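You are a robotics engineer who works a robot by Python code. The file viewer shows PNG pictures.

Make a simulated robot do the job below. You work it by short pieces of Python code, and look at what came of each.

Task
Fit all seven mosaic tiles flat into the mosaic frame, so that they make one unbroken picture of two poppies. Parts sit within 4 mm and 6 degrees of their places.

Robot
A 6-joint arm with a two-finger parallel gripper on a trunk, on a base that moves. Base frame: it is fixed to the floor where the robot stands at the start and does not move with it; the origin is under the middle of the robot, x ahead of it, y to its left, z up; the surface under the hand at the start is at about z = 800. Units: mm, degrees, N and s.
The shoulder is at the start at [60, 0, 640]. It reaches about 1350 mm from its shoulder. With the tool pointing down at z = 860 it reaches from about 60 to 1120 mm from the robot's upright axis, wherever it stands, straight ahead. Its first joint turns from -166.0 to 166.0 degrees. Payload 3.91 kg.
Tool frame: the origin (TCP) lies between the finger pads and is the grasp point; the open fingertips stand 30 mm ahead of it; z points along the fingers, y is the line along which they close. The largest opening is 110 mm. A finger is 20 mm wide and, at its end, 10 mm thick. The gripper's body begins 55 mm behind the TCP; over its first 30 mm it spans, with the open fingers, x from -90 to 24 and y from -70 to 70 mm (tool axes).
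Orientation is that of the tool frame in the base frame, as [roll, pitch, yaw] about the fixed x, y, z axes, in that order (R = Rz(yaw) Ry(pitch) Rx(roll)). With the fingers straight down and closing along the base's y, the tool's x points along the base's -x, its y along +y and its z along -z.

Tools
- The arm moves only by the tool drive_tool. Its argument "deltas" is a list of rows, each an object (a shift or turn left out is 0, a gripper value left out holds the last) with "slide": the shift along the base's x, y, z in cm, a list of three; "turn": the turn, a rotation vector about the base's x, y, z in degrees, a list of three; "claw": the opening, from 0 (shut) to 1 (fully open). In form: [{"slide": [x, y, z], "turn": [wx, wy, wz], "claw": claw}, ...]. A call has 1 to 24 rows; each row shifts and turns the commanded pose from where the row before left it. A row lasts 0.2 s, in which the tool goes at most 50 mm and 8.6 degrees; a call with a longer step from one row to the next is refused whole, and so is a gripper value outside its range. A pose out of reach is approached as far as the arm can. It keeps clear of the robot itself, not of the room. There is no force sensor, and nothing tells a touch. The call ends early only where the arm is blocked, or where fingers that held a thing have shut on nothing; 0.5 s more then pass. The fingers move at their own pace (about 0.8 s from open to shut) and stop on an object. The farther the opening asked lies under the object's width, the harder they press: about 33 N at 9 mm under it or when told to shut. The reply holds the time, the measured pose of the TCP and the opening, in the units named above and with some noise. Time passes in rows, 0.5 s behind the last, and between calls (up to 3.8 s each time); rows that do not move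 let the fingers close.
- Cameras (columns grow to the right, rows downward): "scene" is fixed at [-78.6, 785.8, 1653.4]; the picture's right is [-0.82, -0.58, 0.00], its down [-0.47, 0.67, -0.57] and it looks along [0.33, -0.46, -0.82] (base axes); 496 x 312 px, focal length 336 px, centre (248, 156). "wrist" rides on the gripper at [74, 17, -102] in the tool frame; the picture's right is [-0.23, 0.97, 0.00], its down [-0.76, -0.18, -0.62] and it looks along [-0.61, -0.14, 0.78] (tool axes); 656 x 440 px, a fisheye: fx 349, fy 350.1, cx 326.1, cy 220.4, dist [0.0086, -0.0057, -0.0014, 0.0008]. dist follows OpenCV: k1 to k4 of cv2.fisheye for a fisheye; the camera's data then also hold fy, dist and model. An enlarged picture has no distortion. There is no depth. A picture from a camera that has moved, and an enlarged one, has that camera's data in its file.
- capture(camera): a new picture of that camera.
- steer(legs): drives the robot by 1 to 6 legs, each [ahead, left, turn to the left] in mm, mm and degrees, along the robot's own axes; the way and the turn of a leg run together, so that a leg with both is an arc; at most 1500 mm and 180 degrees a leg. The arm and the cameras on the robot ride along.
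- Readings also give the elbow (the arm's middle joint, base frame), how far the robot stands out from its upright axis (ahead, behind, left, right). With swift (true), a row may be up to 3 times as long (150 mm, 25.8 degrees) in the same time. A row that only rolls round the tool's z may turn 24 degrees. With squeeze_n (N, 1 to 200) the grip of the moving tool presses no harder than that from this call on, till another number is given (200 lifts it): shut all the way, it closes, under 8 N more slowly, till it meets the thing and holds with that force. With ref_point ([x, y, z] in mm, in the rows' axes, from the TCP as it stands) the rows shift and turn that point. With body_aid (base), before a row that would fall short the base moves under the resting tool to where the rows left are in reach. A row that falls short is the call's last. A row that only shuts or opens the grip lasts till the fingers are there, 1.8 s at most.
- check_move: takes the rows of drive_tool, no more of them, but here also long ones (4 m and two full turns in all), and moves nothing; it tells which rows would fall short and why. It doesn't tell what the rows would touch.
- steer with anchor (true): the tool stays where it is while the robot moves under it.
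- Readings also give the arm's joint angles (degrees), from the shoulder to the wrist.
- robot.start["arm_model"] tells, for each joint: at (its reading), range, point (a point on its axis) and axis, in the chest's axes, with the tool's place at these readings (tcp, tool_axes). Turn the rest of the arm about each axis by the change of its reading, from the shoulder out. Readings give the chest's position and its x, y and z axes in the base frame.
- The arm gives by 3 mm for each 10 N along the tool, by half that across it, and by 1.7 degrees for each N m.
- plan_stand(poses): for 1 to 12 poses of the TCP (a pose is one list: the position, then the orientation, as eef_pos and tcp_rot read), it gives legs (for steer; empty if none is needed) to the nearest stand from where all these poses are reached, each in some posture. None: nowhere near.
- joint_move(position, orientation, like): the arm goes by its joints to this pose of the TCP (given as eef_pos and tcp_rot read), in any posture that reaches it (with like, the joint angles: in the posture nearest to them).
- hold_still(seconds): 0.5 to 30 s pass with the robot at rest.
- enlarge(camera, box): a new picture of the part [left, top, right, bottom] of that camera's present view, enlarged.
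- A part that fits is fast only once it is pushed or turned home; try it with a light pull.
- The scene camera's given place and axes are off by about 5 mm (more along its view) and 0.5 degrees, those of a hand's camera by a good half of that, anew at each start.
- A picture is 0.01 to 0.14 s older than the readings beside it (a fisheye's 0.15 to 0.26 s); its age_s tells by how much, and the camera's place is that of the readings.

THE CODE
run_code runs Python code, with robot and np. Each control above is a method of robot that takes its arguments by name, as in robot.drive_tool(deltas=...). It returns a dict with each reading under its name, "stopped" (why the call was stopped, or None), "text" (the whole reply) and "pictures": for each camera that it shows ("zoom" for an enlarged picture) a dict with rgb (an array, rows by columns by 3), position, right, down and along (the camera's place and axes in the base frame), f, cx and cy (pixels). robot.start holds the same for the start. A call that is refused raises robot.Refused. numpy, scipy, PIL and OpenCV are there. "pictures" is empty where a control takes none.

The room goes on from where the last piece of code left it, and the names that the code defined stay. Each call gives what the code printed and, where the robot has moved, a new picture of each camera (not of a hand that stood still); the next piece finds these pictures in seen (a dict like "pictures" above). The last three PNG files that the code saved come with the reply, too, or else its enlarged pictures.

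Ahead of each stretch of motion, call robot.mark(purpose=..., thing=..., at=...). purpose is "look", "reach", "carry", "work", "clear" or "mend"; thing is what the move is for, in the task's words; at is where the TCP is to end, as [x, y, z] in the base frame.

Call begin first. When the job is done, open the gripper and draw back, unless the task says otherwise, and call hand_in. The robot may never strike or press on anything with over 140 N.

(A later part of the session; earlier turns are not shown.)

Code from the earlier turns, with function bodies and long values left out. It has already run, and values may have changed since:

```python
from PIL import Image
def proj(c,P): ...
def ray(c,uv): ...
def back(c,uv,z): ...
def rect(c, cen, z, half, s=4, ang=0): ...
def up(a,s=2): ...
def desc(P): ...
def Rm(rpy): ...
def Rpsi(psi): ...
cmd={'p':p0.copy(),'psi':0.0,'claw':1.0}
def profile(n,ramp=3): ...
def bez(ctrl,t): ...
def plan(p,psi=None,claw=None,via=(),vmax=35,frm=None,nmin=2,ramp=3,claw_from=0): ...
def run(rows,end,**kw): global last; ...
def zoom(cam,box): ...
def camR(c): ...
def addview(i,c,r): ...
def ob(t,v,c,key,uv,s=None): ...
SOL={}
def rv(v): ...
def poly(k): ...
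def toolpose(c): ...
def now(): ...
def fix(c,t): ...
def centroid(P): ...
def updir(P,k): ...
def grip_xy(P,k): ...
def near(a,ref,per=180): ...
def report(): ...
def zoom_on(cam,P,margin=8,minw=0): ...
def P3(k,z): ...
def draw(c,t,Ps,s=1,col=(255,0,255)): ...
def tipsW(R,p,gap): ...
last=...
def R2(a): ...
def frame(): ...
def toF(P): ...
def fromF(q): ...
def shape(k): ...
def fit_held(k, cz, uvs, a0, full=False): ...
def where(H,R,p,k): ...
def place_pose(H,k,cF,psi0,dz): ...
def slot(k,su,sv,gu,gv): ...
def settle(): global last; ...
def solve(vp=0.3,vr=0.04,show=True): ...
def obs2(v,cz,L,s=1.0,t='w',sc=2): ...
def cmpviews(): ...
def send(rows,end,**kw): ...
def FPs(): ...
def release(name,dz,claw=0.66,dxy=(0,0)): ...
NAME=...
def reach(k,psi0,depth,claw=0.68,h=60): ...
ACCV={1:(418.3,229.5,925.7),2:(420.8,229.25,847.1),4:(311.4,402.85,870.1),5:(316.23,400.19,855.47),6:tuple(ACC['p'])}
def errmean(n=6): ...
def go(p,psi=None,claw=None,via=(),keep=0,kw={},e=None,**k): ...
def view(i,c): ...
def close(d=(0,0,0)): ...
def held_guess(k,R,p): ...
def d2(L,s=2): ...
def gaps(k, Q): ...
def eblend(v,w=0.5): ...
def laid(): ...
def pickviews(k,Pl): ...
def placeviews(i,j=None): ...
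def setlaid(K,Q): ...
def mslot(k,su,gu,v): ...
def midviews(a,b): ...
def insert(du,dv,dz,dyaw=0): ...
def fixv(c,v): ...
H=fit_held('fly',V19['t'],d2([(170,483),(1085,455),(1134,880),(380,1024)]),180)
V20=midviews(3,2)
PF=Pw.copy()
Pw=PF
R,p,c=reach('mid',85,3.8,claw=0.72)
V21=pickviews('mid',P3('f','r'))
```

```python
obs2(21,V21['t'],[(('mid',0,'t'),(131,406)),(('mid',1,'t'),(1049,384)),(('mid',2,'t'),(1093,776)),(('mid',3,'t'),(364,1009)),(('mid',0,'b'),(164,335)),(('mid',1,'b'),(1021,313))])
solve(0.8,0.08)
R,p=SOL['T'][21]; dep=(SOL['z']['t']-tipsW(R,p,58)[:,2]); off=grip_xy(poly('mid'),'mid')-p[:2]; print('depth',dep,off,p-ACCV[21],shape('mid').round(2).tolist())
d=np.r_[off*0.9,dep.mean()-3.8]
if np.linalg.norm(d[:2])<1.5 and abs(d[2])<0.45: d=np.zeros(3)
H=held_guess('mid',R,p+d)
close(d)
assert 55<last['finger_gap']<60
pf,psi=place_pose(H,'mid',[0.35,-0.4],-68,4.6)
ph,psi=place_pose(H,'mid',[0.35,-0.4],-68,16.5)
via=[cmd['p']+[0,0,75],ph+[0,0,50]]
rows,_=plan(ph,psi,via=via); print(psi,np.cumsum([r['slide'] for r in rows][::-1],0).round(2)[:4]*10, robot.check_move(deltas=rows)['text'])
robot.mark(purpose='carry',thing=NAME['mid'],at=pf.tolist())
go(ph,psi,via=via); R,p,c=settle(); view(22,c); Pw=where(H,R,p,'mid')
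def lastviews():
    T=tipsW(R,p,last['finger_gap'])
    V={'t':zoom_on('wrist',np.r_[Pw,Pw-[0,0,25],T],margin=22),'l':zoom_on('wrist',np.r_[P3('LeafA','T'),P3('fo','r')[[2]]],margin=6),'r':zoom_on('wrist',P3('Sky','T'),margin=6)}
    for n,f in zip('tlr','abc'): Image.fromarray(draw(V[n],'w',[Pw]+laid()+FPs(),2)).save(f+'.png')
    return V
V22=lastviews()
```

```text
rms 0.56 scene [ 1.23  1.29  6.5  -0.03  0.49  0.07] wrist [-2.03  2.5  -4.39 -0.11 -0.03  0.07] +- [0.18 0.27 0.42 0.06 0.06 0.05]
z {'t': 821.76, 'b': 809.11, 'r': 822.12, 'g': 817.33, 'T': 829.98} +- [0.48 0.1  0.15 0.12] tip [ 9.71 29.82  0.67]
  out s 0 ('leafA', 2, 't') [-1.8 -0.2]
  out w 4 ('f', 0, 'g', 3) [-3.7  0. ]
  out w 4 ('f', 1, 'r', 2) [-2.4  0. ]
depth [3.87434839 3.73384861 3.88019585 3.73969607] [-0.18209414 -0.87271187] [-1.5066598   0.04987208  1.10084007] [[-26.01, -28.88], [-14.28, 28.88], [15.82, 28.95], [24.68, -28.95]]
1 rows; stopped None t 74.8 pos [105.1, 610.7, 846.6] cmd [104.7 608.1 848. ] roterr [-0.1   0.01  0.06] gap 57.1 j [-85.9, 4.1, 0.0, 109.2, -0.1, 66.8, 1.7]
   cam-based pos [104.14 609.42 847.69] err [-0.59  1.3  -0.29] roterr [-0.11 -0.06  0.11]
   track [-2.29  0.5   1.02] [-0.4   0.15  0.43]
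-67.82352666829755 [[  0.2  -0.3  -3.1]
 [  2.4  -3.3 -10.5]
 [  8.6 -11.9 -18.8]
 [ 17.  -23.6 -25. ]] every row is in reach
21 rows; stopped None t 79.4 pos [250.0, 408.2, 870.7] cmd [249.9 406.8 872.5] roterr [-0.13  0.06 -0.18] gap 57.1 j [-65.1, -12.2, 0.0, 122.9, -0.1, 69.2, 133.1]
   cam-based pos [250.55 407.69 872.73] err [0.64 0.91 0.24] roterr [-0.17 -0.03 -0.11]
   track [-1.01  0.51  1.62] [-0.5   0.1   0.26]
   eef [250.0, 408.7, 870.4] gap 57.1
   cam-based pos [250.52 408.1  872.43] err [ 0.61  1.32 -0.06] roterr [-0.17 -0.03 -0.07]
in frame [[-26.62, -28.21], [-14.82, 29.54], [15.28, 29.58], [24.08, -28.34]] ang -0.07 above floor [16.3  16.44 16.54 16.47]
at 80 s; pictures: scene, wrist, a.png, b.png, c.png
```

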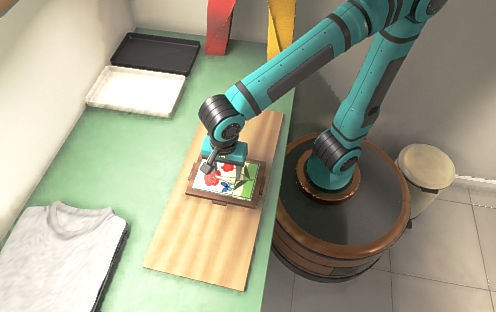

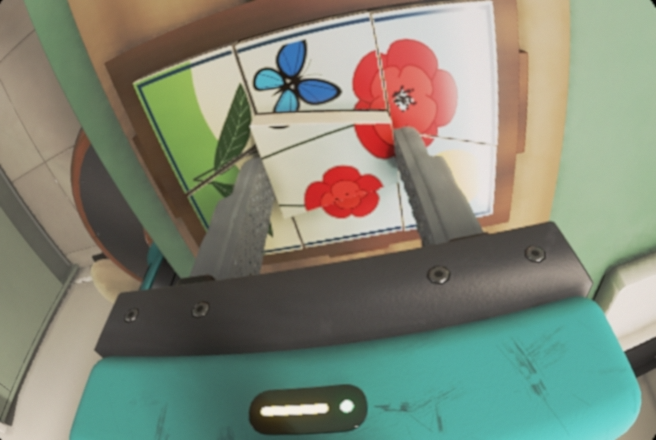

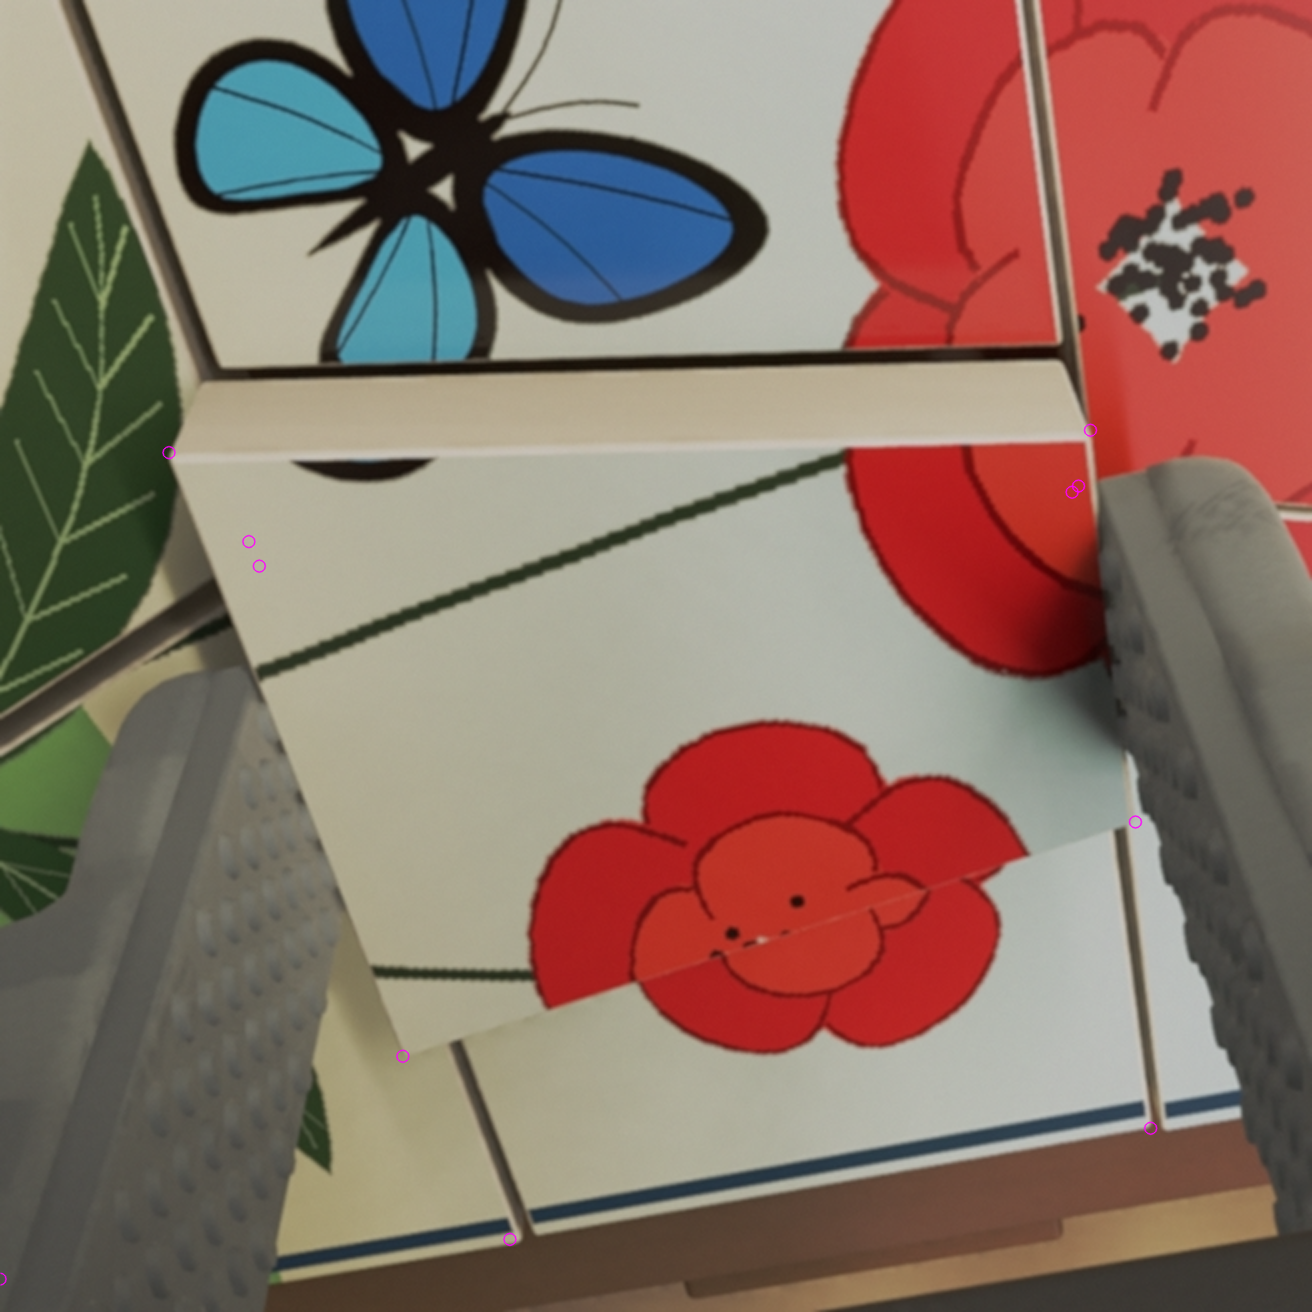

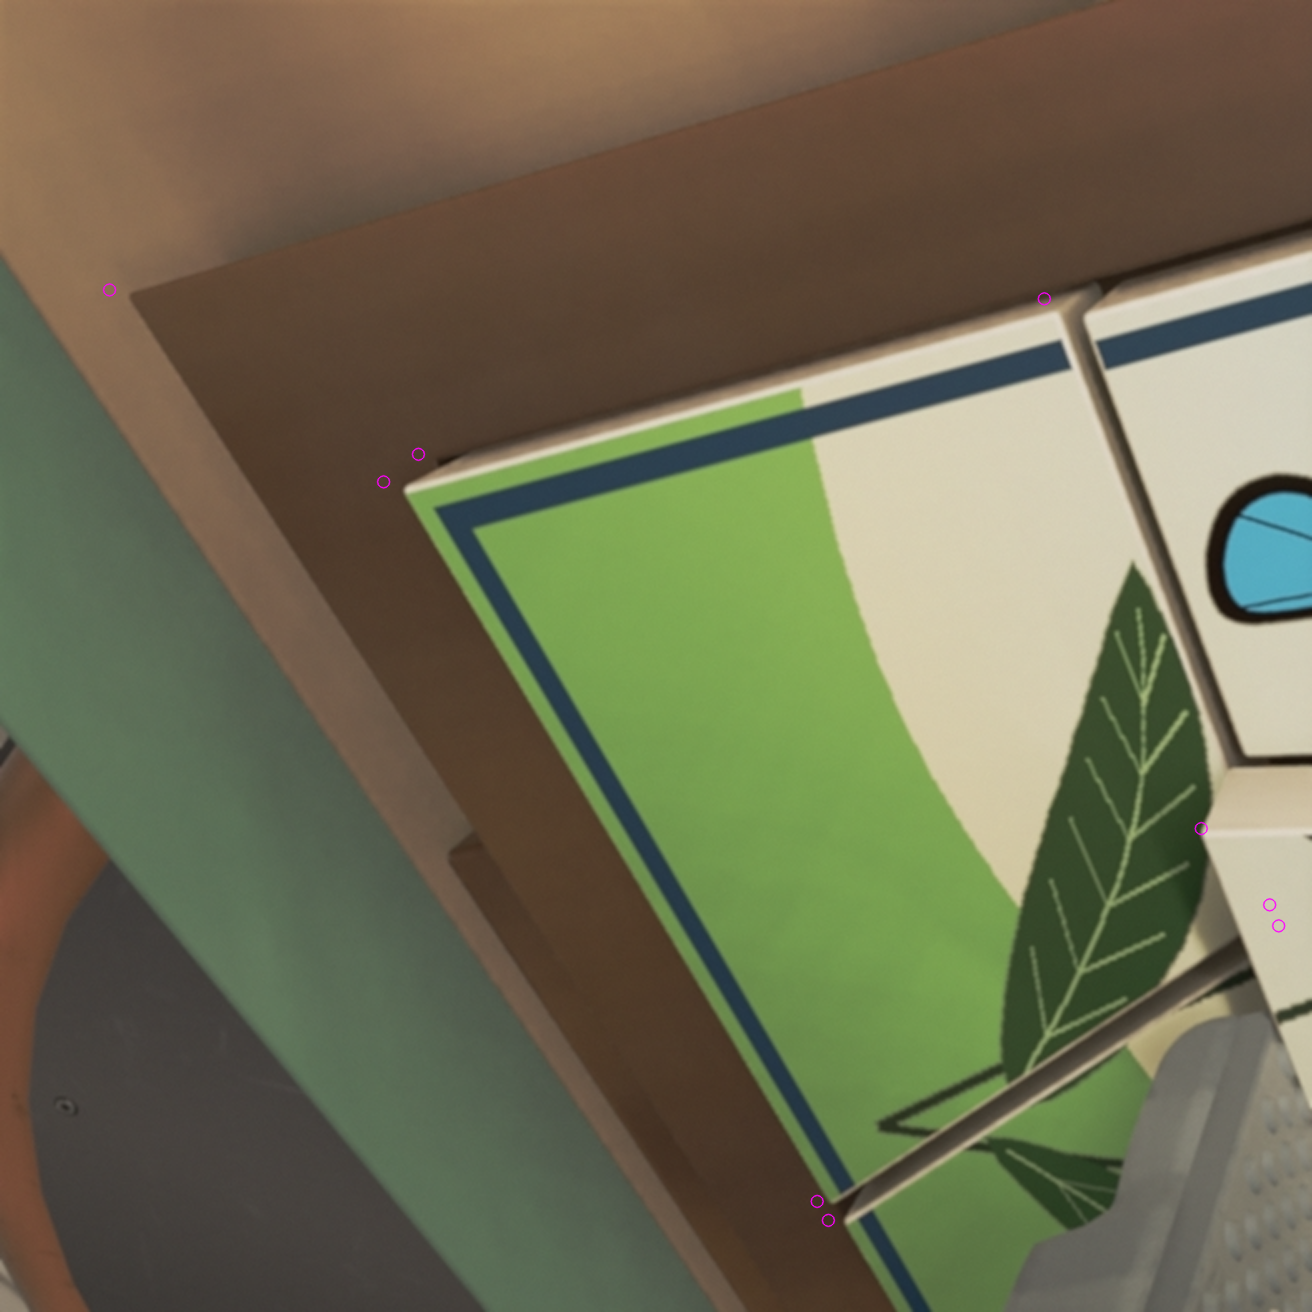

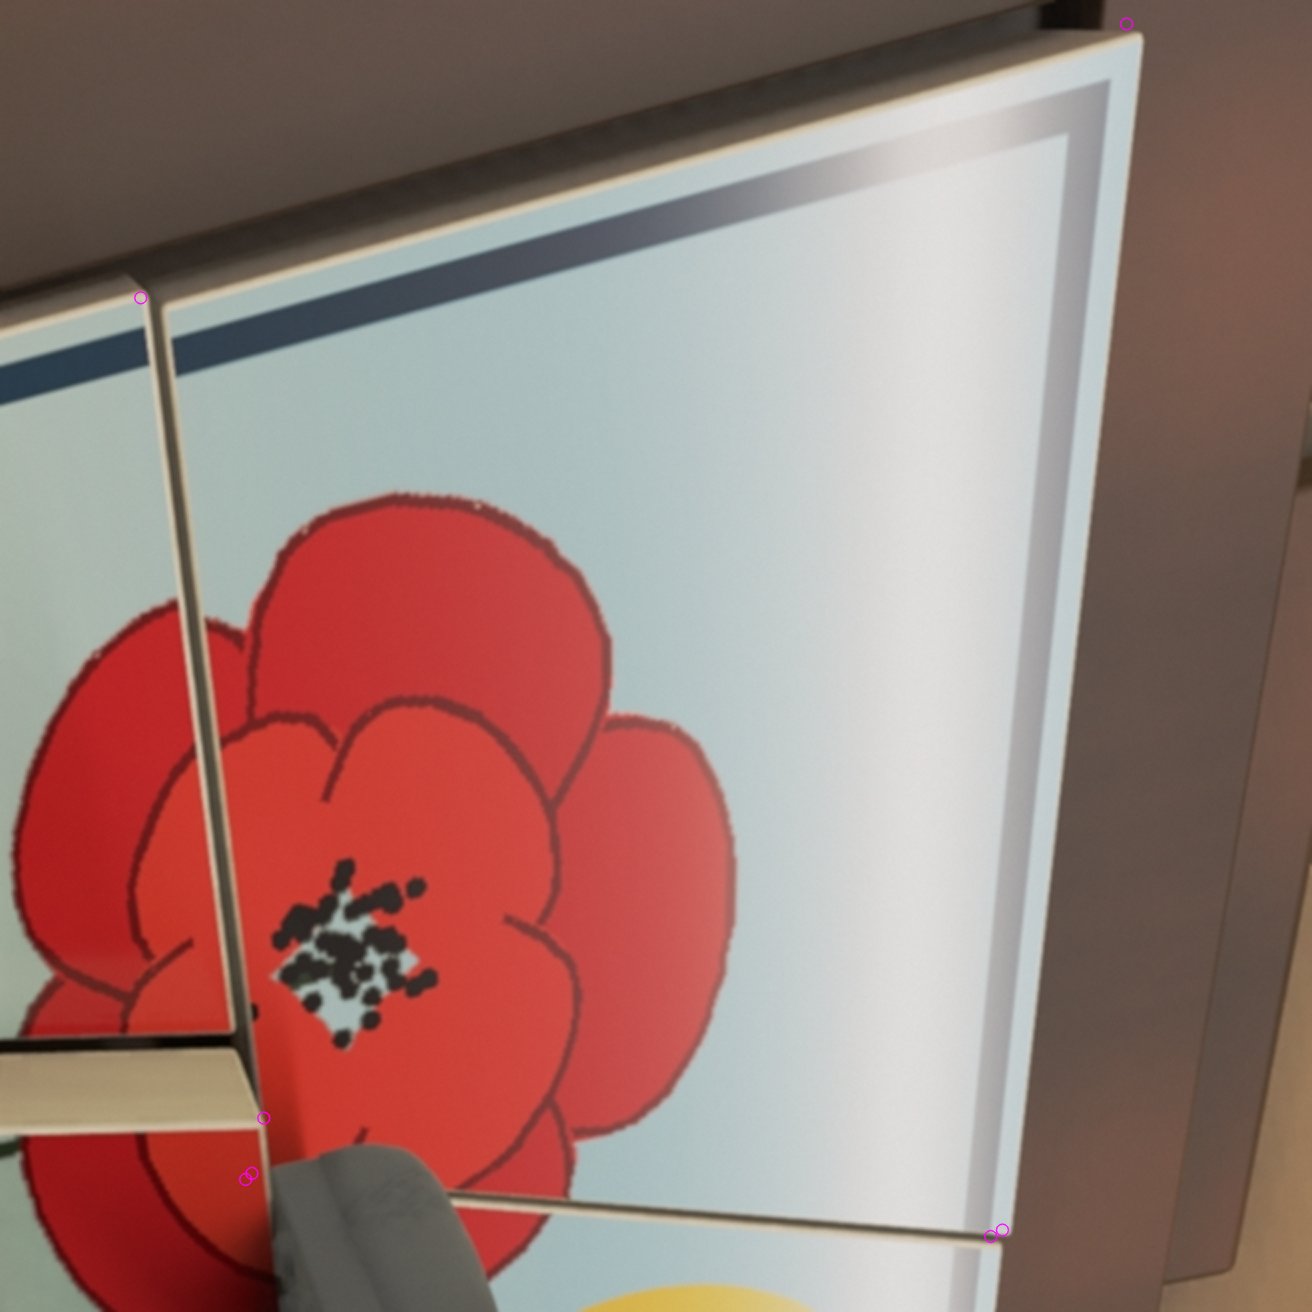

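```python
obs2(22,V22['t'],[(('Sun',3,'T'),(1164,1131)),(('LeafB',1,'T'),(523,1240)),(('LeafA',0,'T',3),(62,0)),(('LeafA',0,'T',3),(204,380))],1.0)
obs2(22,V22['l'],[(('fo',2,'r'),(129,296)),(('f',2,'r'),(436,462)),(('LeafA',2,'T'),(402,489)),(('LeafA',3,'T'),(1058,307)),(('LeafA',1,'T'),(832,1204)),(('LeafB',3,'T'),(842,1222))],1.1)
obs2(22,V22['r'],[(('Sky',0,'T'),(161,304)),(('Sky',1,'T'),(1145,32)),(('Sky',2,'T'),(1012,1236)),(('Sun',1,'T'),(1003,1242))],2)
solve(0.8,0.08)
H=fit_held('mid',V22['t'],d2([(169,453),(1089,431),(1134,823),(404,1058)]),0)
R,p=SOL['T'][22]; Pw=where(H,R,p,'mid')
def bk(n,L,v=22,V=None): return back(fixv((V or V22)[n],v),np.array(L)/2,SOL['z']['T'])
FLY=np.r_[bk('t',[(1063,345),(219,369)]),bk('l',[(1082,315)]),bk('r',[(146,290)])]
SM=np.r_[fromF([[16.87,28.48]]),bk('t',[(1152,1131),(536,1235)])[:,:2],fromF([[26.1,-29.38]])]
setlaid('Fly',FLY); setlaid('Small',SM); print(toF(FLY).round(2).tolist(),toF(SM).round(2).tolist())
print(p-ACCV[22],errmean(),gaps('mid',toF(Pw)),'tips over neighbours',tipsW(R,p,57)[:,2]-SOL['z']['T'])
print('bottom corners',proj(fixv(V22['t'],22),Pw[:2]-[0,0,12.66])*2)
best=max(((min(gaps('mid',toF(Pw)+[a,b]).values()),a,b) for a in np.arange(-1.5,1.5,.1) for b in np.arange(-1.5,1.5,.1))); print(best,gaps('mid',toF(Pw)+best[1:]))
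G22=zoom_on('scene',Pw,minw=60); Image.fromarray(draw(G22,'s',[Pw,Pw[:2]-[0,0,12.66]],3)).save('a.png')
```

```text
rms 0.56 scene [ 1.4   1.25  6.6  -0.03  0.47  0.07] wrist [-2.02  2.49 -4.41 -0.12 -0.04  0.07] +- [0.17 0.26 0.41 0.06 0.06 0.05]
z {'t': 821.77, 'b': 809.12, 'r': 822.13, 'g': 817.33, 'T': 829.99} +- [0.47 0.1  0.15 0.11] tip [ 9.71 29.82  0.68]
  out s 0 ('leafA', 2, 't') [-1.8 -0.2]
  out w 4 ('f', 0, 'g', 3) [-3.7  0. ]
  out w 4 ('f', 1, 'r', 2) [-2.4  0. ]
held mid [ -0.76  -0.06 -26.12  -0.19   0.07  -0.16] res [ 0.1  0.4  0.1 -0.   0.3 -0.2 -0.6 -0.3  0.2 -0.4]
in frame [[-27.16, -29.26], [-15.36, 28.48], [14.74, 28.51], [23.53, -29.41]] ang -0.08 above floor [16.26 16.34 16.53 16.58]
[[-14.65, 29.07], [-26.36, -28.92], [-59.34, -28.89], [-59.42, 28.94]] [[16.87, 28.48], [59.38, 28.68], [59.22, -29.07], [26.1, -29.38]]
[-2.16232632  1.14688798  1.42558724] [-1.75639112 -0.02613038  1.40168748] {'sun': 0.98, 'small': 2.1, 'sky': 1.42, 'leafA': 0.98, 'fly': -0.72, 'leafB': 0.9} tips over neighbours [12.66814853 12.73311874 12.73383945 12.79880967]
bottom corners [[ 201.86194428  378.77639018]
 [1060.94846852  356.85531701]]
(0.7, np.float64(1.4000000000000026), np.float64(-0.19999999999999885)) {'sun': 1.18, 'small': 0.75, 'sky': 1.63, 'leafA': 0.78, 'fly': 0.7, 'leafB': 0.7}
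at 80 s; pictures: a.png
```

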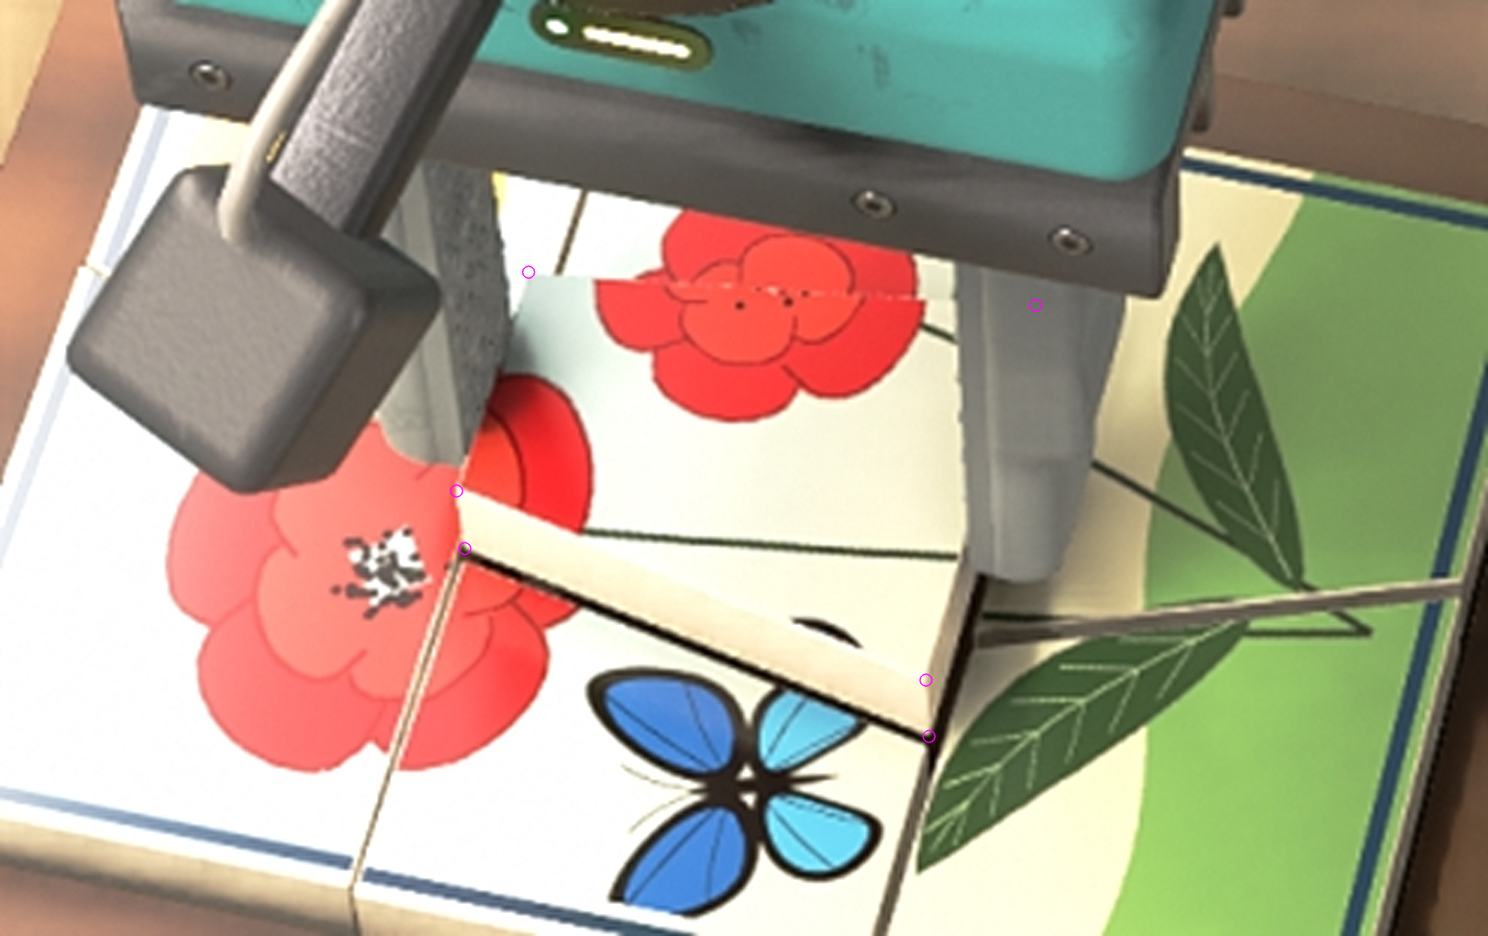

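```python
d=frame()[2]@[1.3,0.0]
send([{'slide':[d[0]/10,d[1]/10,-0.15],'turn':[0,0,0.1]},{'slide':[0,0,-0.45]}],{'p':cmd['p']+[d[0],d[1],-6]})
R,p,c=settle(); view(23,c); Pw=where(H,R,p,'mid')
V23=lastviews()
```

```text
2 rows; stopped None t 80.7 pos [251.2, 406.4, 865.3] cmd [250.4 405.6 866.5] roterr [-0.13  0.05 -0.08] gap 57.1 j [-64.9, -12.0, 0.0, 123.5, -0.1, 68.5, 132.8]
   cam-based pos [251.1  407.28 866.82] err [0.71 1.72 0.32] roterr [-0.19  0.12 -0.02]
   track [-0.95  1.31  1.7 ] [-0.51  0.25  0.25]
   eef [251.2, 406.4, 865.3] gap 57.1
   cam-based pos [251.01 407.28 866.92] err [0.62 1.72 0.42] roterr [-0.19  0.12 -0.02]
in frame [[-25.59, -28.25], [-13.86, 29.51], [16.24, 29.59], [25.1, -28.32]] ang -0.0 above floor [10.73 10.68 10.83 10.99]
at 81 s; pictures: scene, wrist, a.png, b.png, c.png
```

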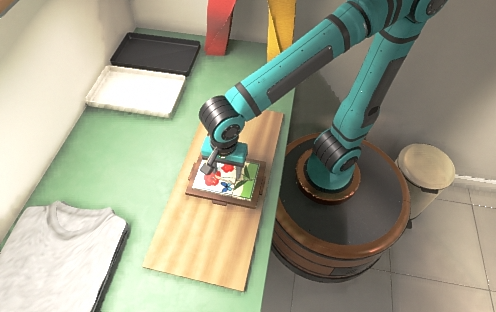

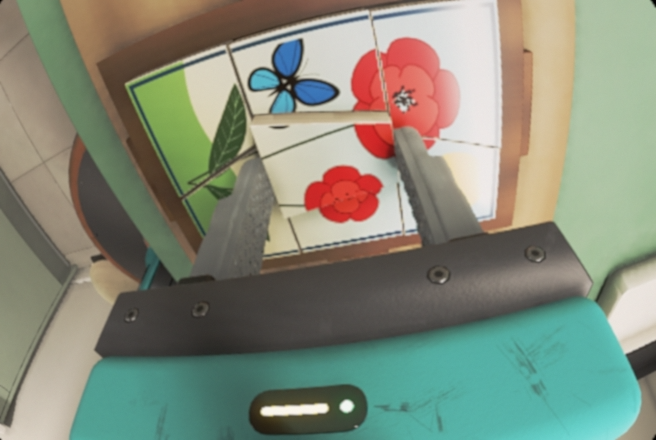

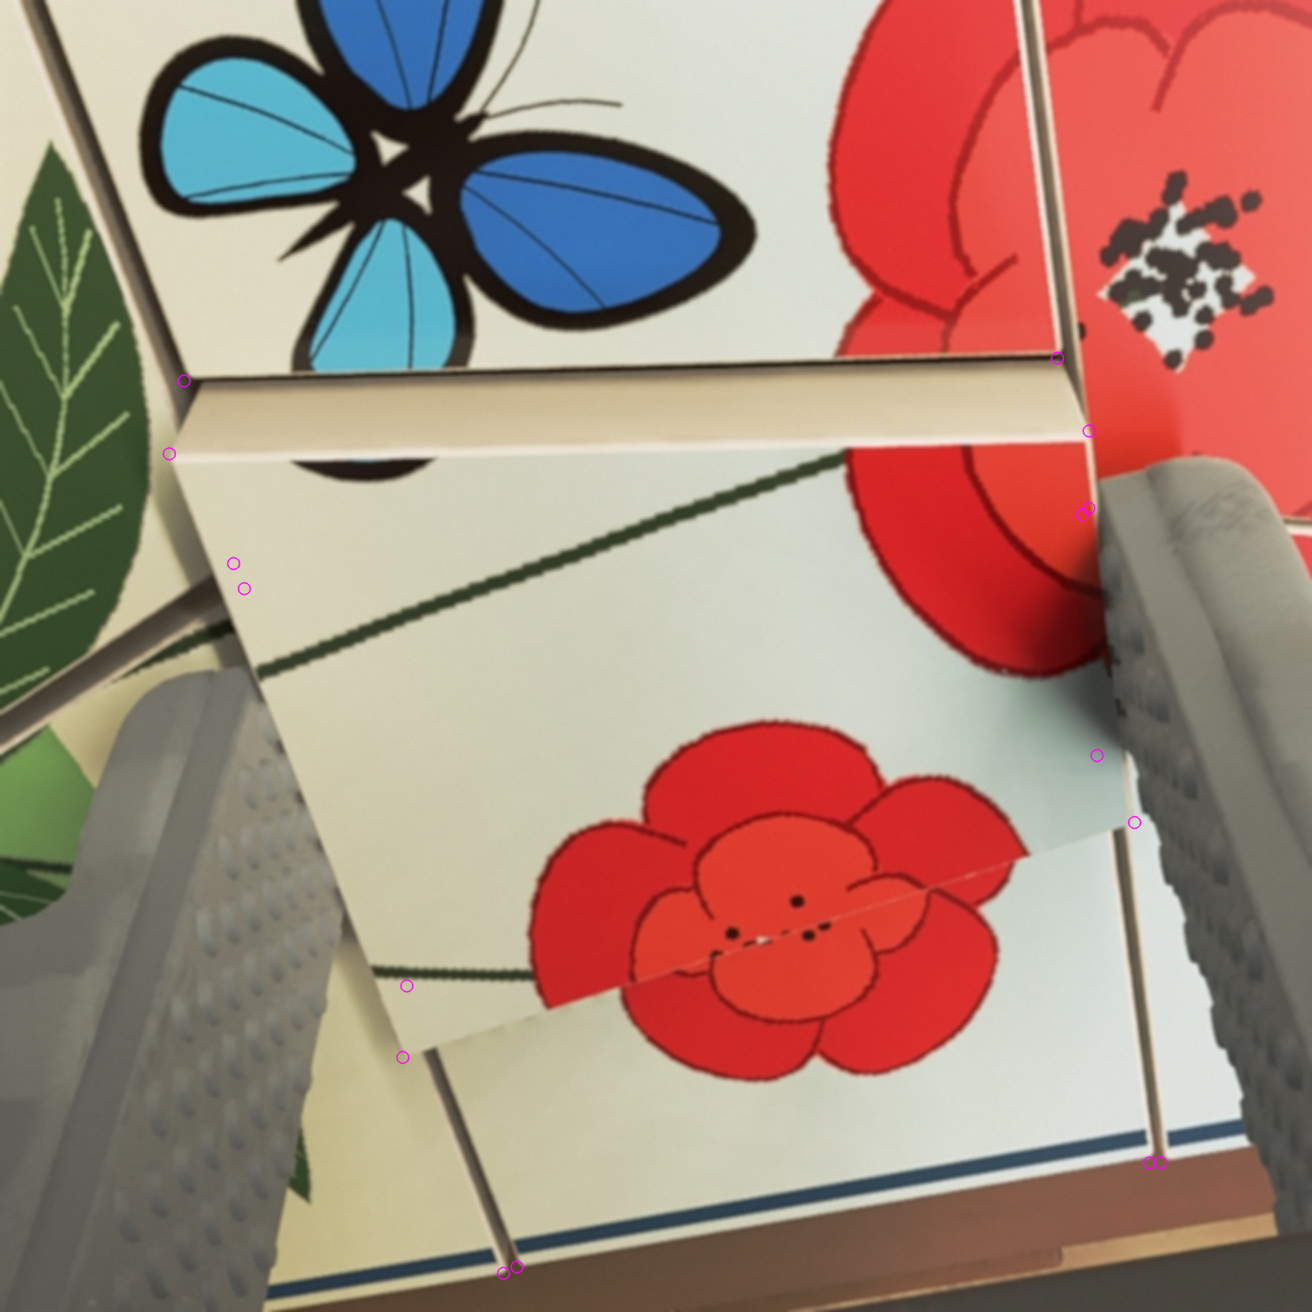

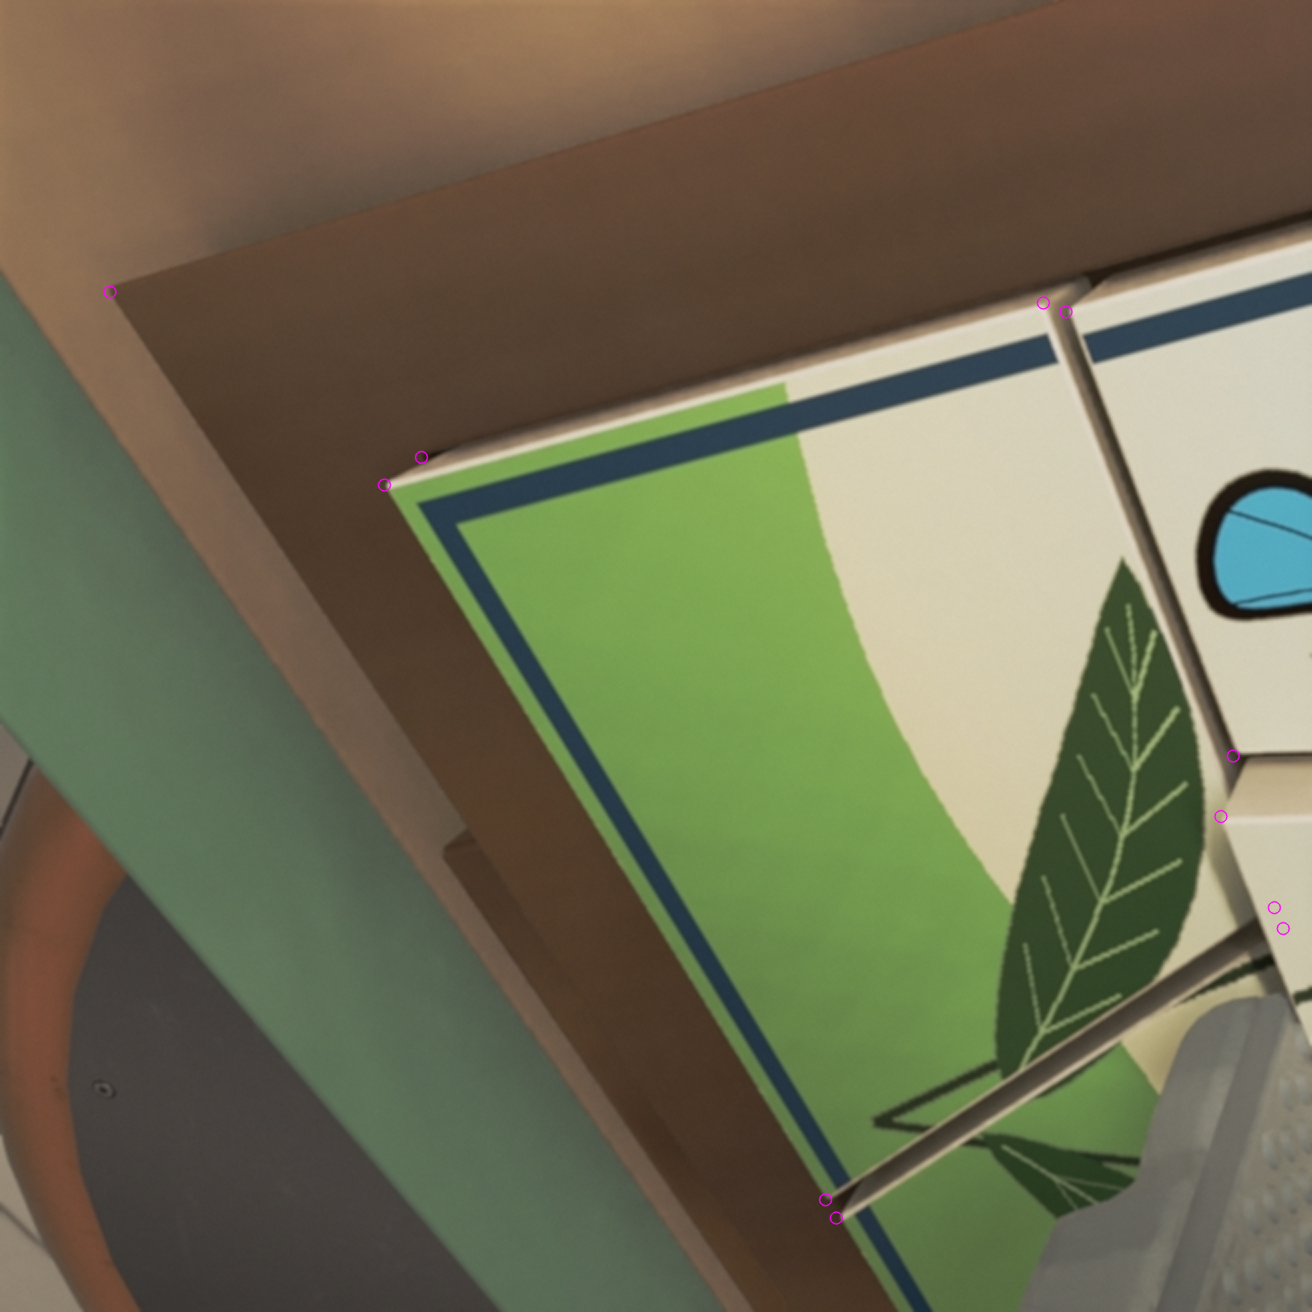

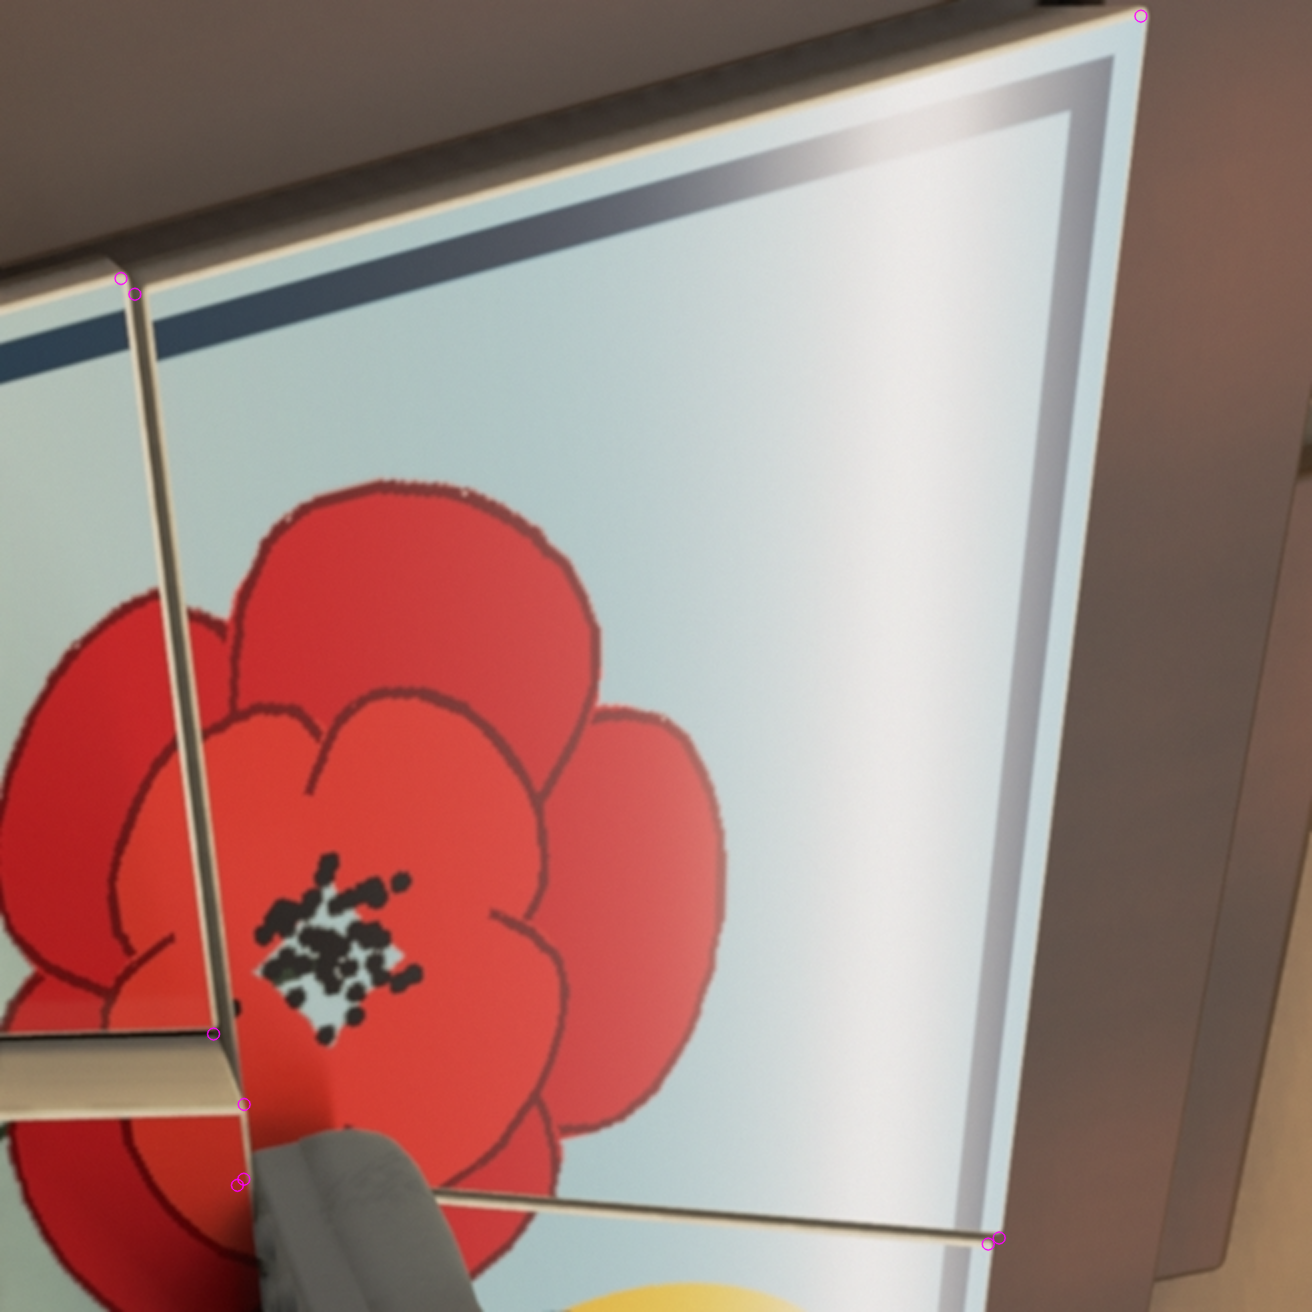

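```python
FLYF=toF(FLY); SMF=toF(SM)
obs2(23,V23['t'],[(('Sun',3,'T'),(1168,1160)),(('LeafB',1,'T'),(508,1272)),(('LeafA',0,'T',3),(22,0))],1.0)
obs2(23,V23['l'],[(('fo',2,'r'),(106,288)),(('LeafA',2,'T'),(385,483)),(('LeafA',3,'T'),(1045,299)),(('LeafA',1,'T'),(829,1199)),(('LeafB',3,'T'),(839,1217))],1.1)
obs2(23,V23['r'],[(('Sky',0,'T'),(142,287)),(('Sky',1,'T'),(1149,6)),(('Sky',2,'T'),(1006,1235)),(('Sun',1,'T'),(996,1241))],2)
solve(0.8,0.08); setlaid('Fly',fromF(FLYF)); setlaid('Small',fromF(SMF))
R,p=SOL['T'][23]; Pw=where(H,R,p,'mid'); tz=tipsW(R,p,57)[:,2]-SOL['z']['T']; g=gaps('mid',toF(Pw)); print(g,tz)
assert (Pw[:,2]-SOL['z']['T']).max()<11.6
dz=tz.min()-0.9; d=frame()[2]@[(g['small']-g['fly'])/2,(g['sun']-g['leafB'])/2]
send([{'slide':[d[0]/10,d[1]/10,-dz*.06]},{'slide':[0,0,-dz*.04]}],{'p':cmd['p']+[d[0],d[1],-dz]})
R,p,c=report(); Pw=where(H,R,p,'mid')
z=zoom_on('wrist',np.r_[Pw,tipsW(R,p,57)],margin=25); Image.fromarray(z['rgb']).save('a.png')
z=zoom_on('scene',Pw,minw=60); Image.fromarray(up(z['rgb'],2)).save('b.png')
```

```text
rms 0.55 scene [ 1.41  1.42  6.67 -0.02  0.47  0.07] wrist [-2.05  2.46 -4.38 -0.12 -0.03  0.08] +- [0.17 0.26 0.41 0.06 0.06 0.05]
z {'t': 821.76, 'b': 809.11, 'r': 822.13, 'g': 817.33, 'T': 829.98} +- [0.47 0.1  0.15 0.11] tip [ 9.71 29.82  0.67]
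  out s 0 ('leafA', 2, 't') [-1.8 -0.2]
  out w 4 ('f', 0, 'g', 3) [-3.7  0. ]
  out w 4 ('f', 1, 'r', 2) [-2.4  0. ]
in frame [[-25.35, -28.64], [-13.58, 29.11], [16.52, 29.16], [25.34, -28.76]] ang -0.05 above floor [10.46 10.44 10.62 10.75]
{'sun': 0.35, 'small': 0.25, 'sky': 0.81, 'leafA': 1.6, 'fly': 0.94, 'leafB': 1.52} [6.76928221 6.92653412 6.82475134 6.98200325]
2 rows; stopped None t 82.0 pos [249.4, 404.8, 859.9] cmd [249.7 405.7 860.6] roterr [-0.04  0.09 -0.08] gap 57.1 j [-65.0, -12.0, 0.0, 124.1, 0.0, 67.9, 132.9]
   cam-based pos [250.64 405.53 860.72] err [ 0.92 -0.14  0.09] roterr [-0.09  0.03 -0.12]
   track [-0.73 -0.54  1.47] [-0.42  0.16  0.15]
   cam-based pos [250.64 405.53 860.72] err [ 0.92 -0.14  0.09] roterr [-0.09  0.03 -0.12]
in frame [[-24.16, -29.16], [-12.33, 28.58], [17.77, 28.59], [26.53, -29.33]] ang -0.1 above floor [4.5  4.56 4.68 4.71]
at 82 s; pictures: scene, wrist, a.png, b.png
```

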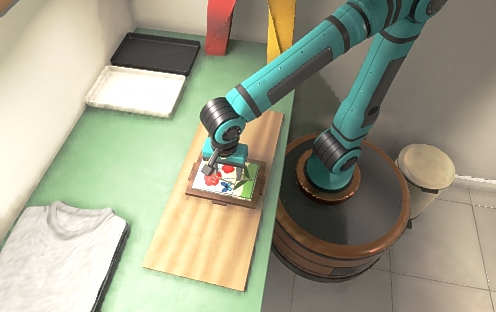

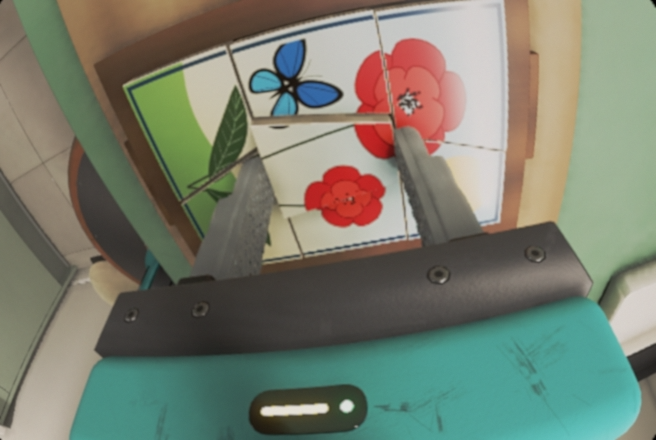

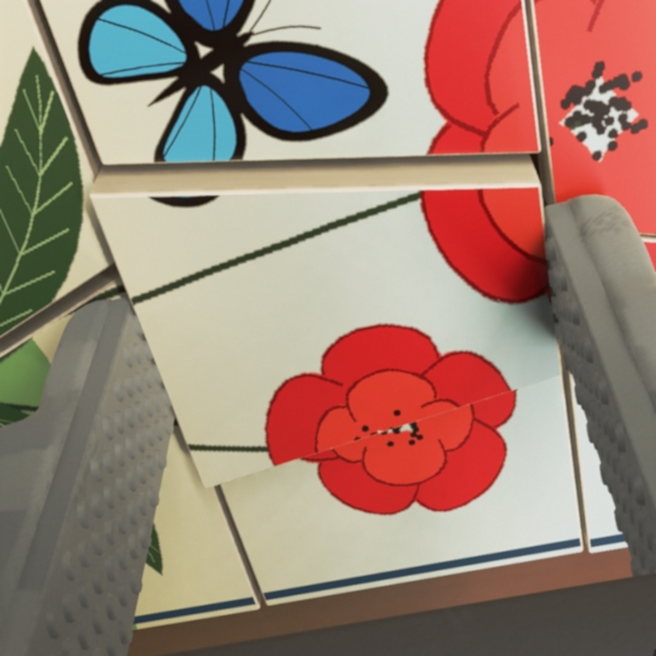

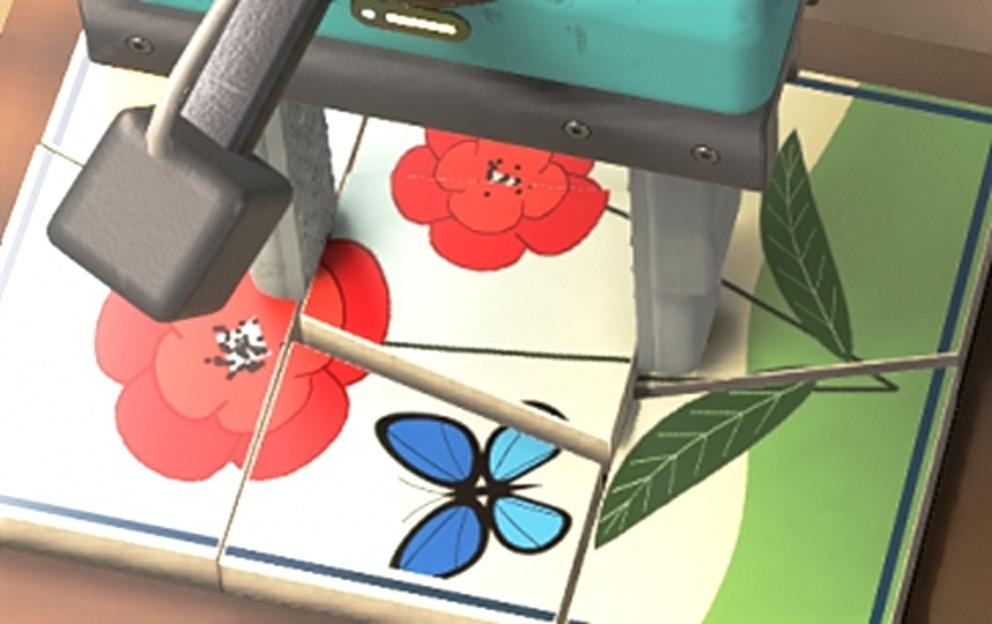

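```python
release(NAME['mid'],0,claw=0.62)
top=cmd['p']+[0,0,180]
robot.mark(purpose='clear',thing='mosaic frame',at=top.tolist())
go(top,claw=1.0,claw_from=0.15); R,p,c=settle(); view(24,c)
Wf=zoom_on('wrist',P3('fo','r'),margin=4); Gf=zoom_on('scene',P3('fo','r'),margin=2)
Image.fromarray(up(Wf['rgb'],2)).save('a.png')
Image.fromarray(up(Gf['rgb'],3)).save('b.png')
c0,a,M,h=frame()
Image.fromarray(np.hstack([rect(fix(Wf,'w'),c0,SOL['z']['T'],(72,100),5,a-90),rect(fix(Gf,'s'),c0,SOL['z']['T'],(72,100),5,a-90)])).save('c.png')
```

```text
1 rows; stopped None t 82.5 pos [249.5, 405.1, 859.7] cmd [249.7 405.7 860.6] roterr [-0.13  0.05 -0.08] gap 68.2 j [-64.9, -11.9, 0.0, 124.0, 0.0, 68.0, 132.8]
   cam-based pos [250.75 405.74 860.47] err [ 1.03  0.07 -0.15] roterr [-0.14  0.08 -0.12]
   track [-0.63 -0.33  1.23] [-0.47  0.21  0.15]
8 rows; stopped None t 84.6 pos [250.5, 406.8, 1040.1] cmd [ 249.7  405.7 1040.6] roterr [-0.17  0.15 -0.08] gap 109.9 j [-65.0, -14.2, 0.0, 106.9, 0.0, 87.4, 132.9]
   cam-based pos [ 250.13  407.33 1040.83] err [0.41 1.67 0.21] roterr [-0.2   0.12 -0.16]
   track [-1.29  1.85  1.62] [-0.6   0.29  0.15]
   eef [250.4, 406.8, 1039.9] gap 109.9
   cam-based pos [ 250.01  407.4  1040.66] err [0.29 1.73 0.03] roterr [-0.22  0.14 -0.15]
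at 85 s; pictures: scene, wrist, a.png, b.png, c.png
```

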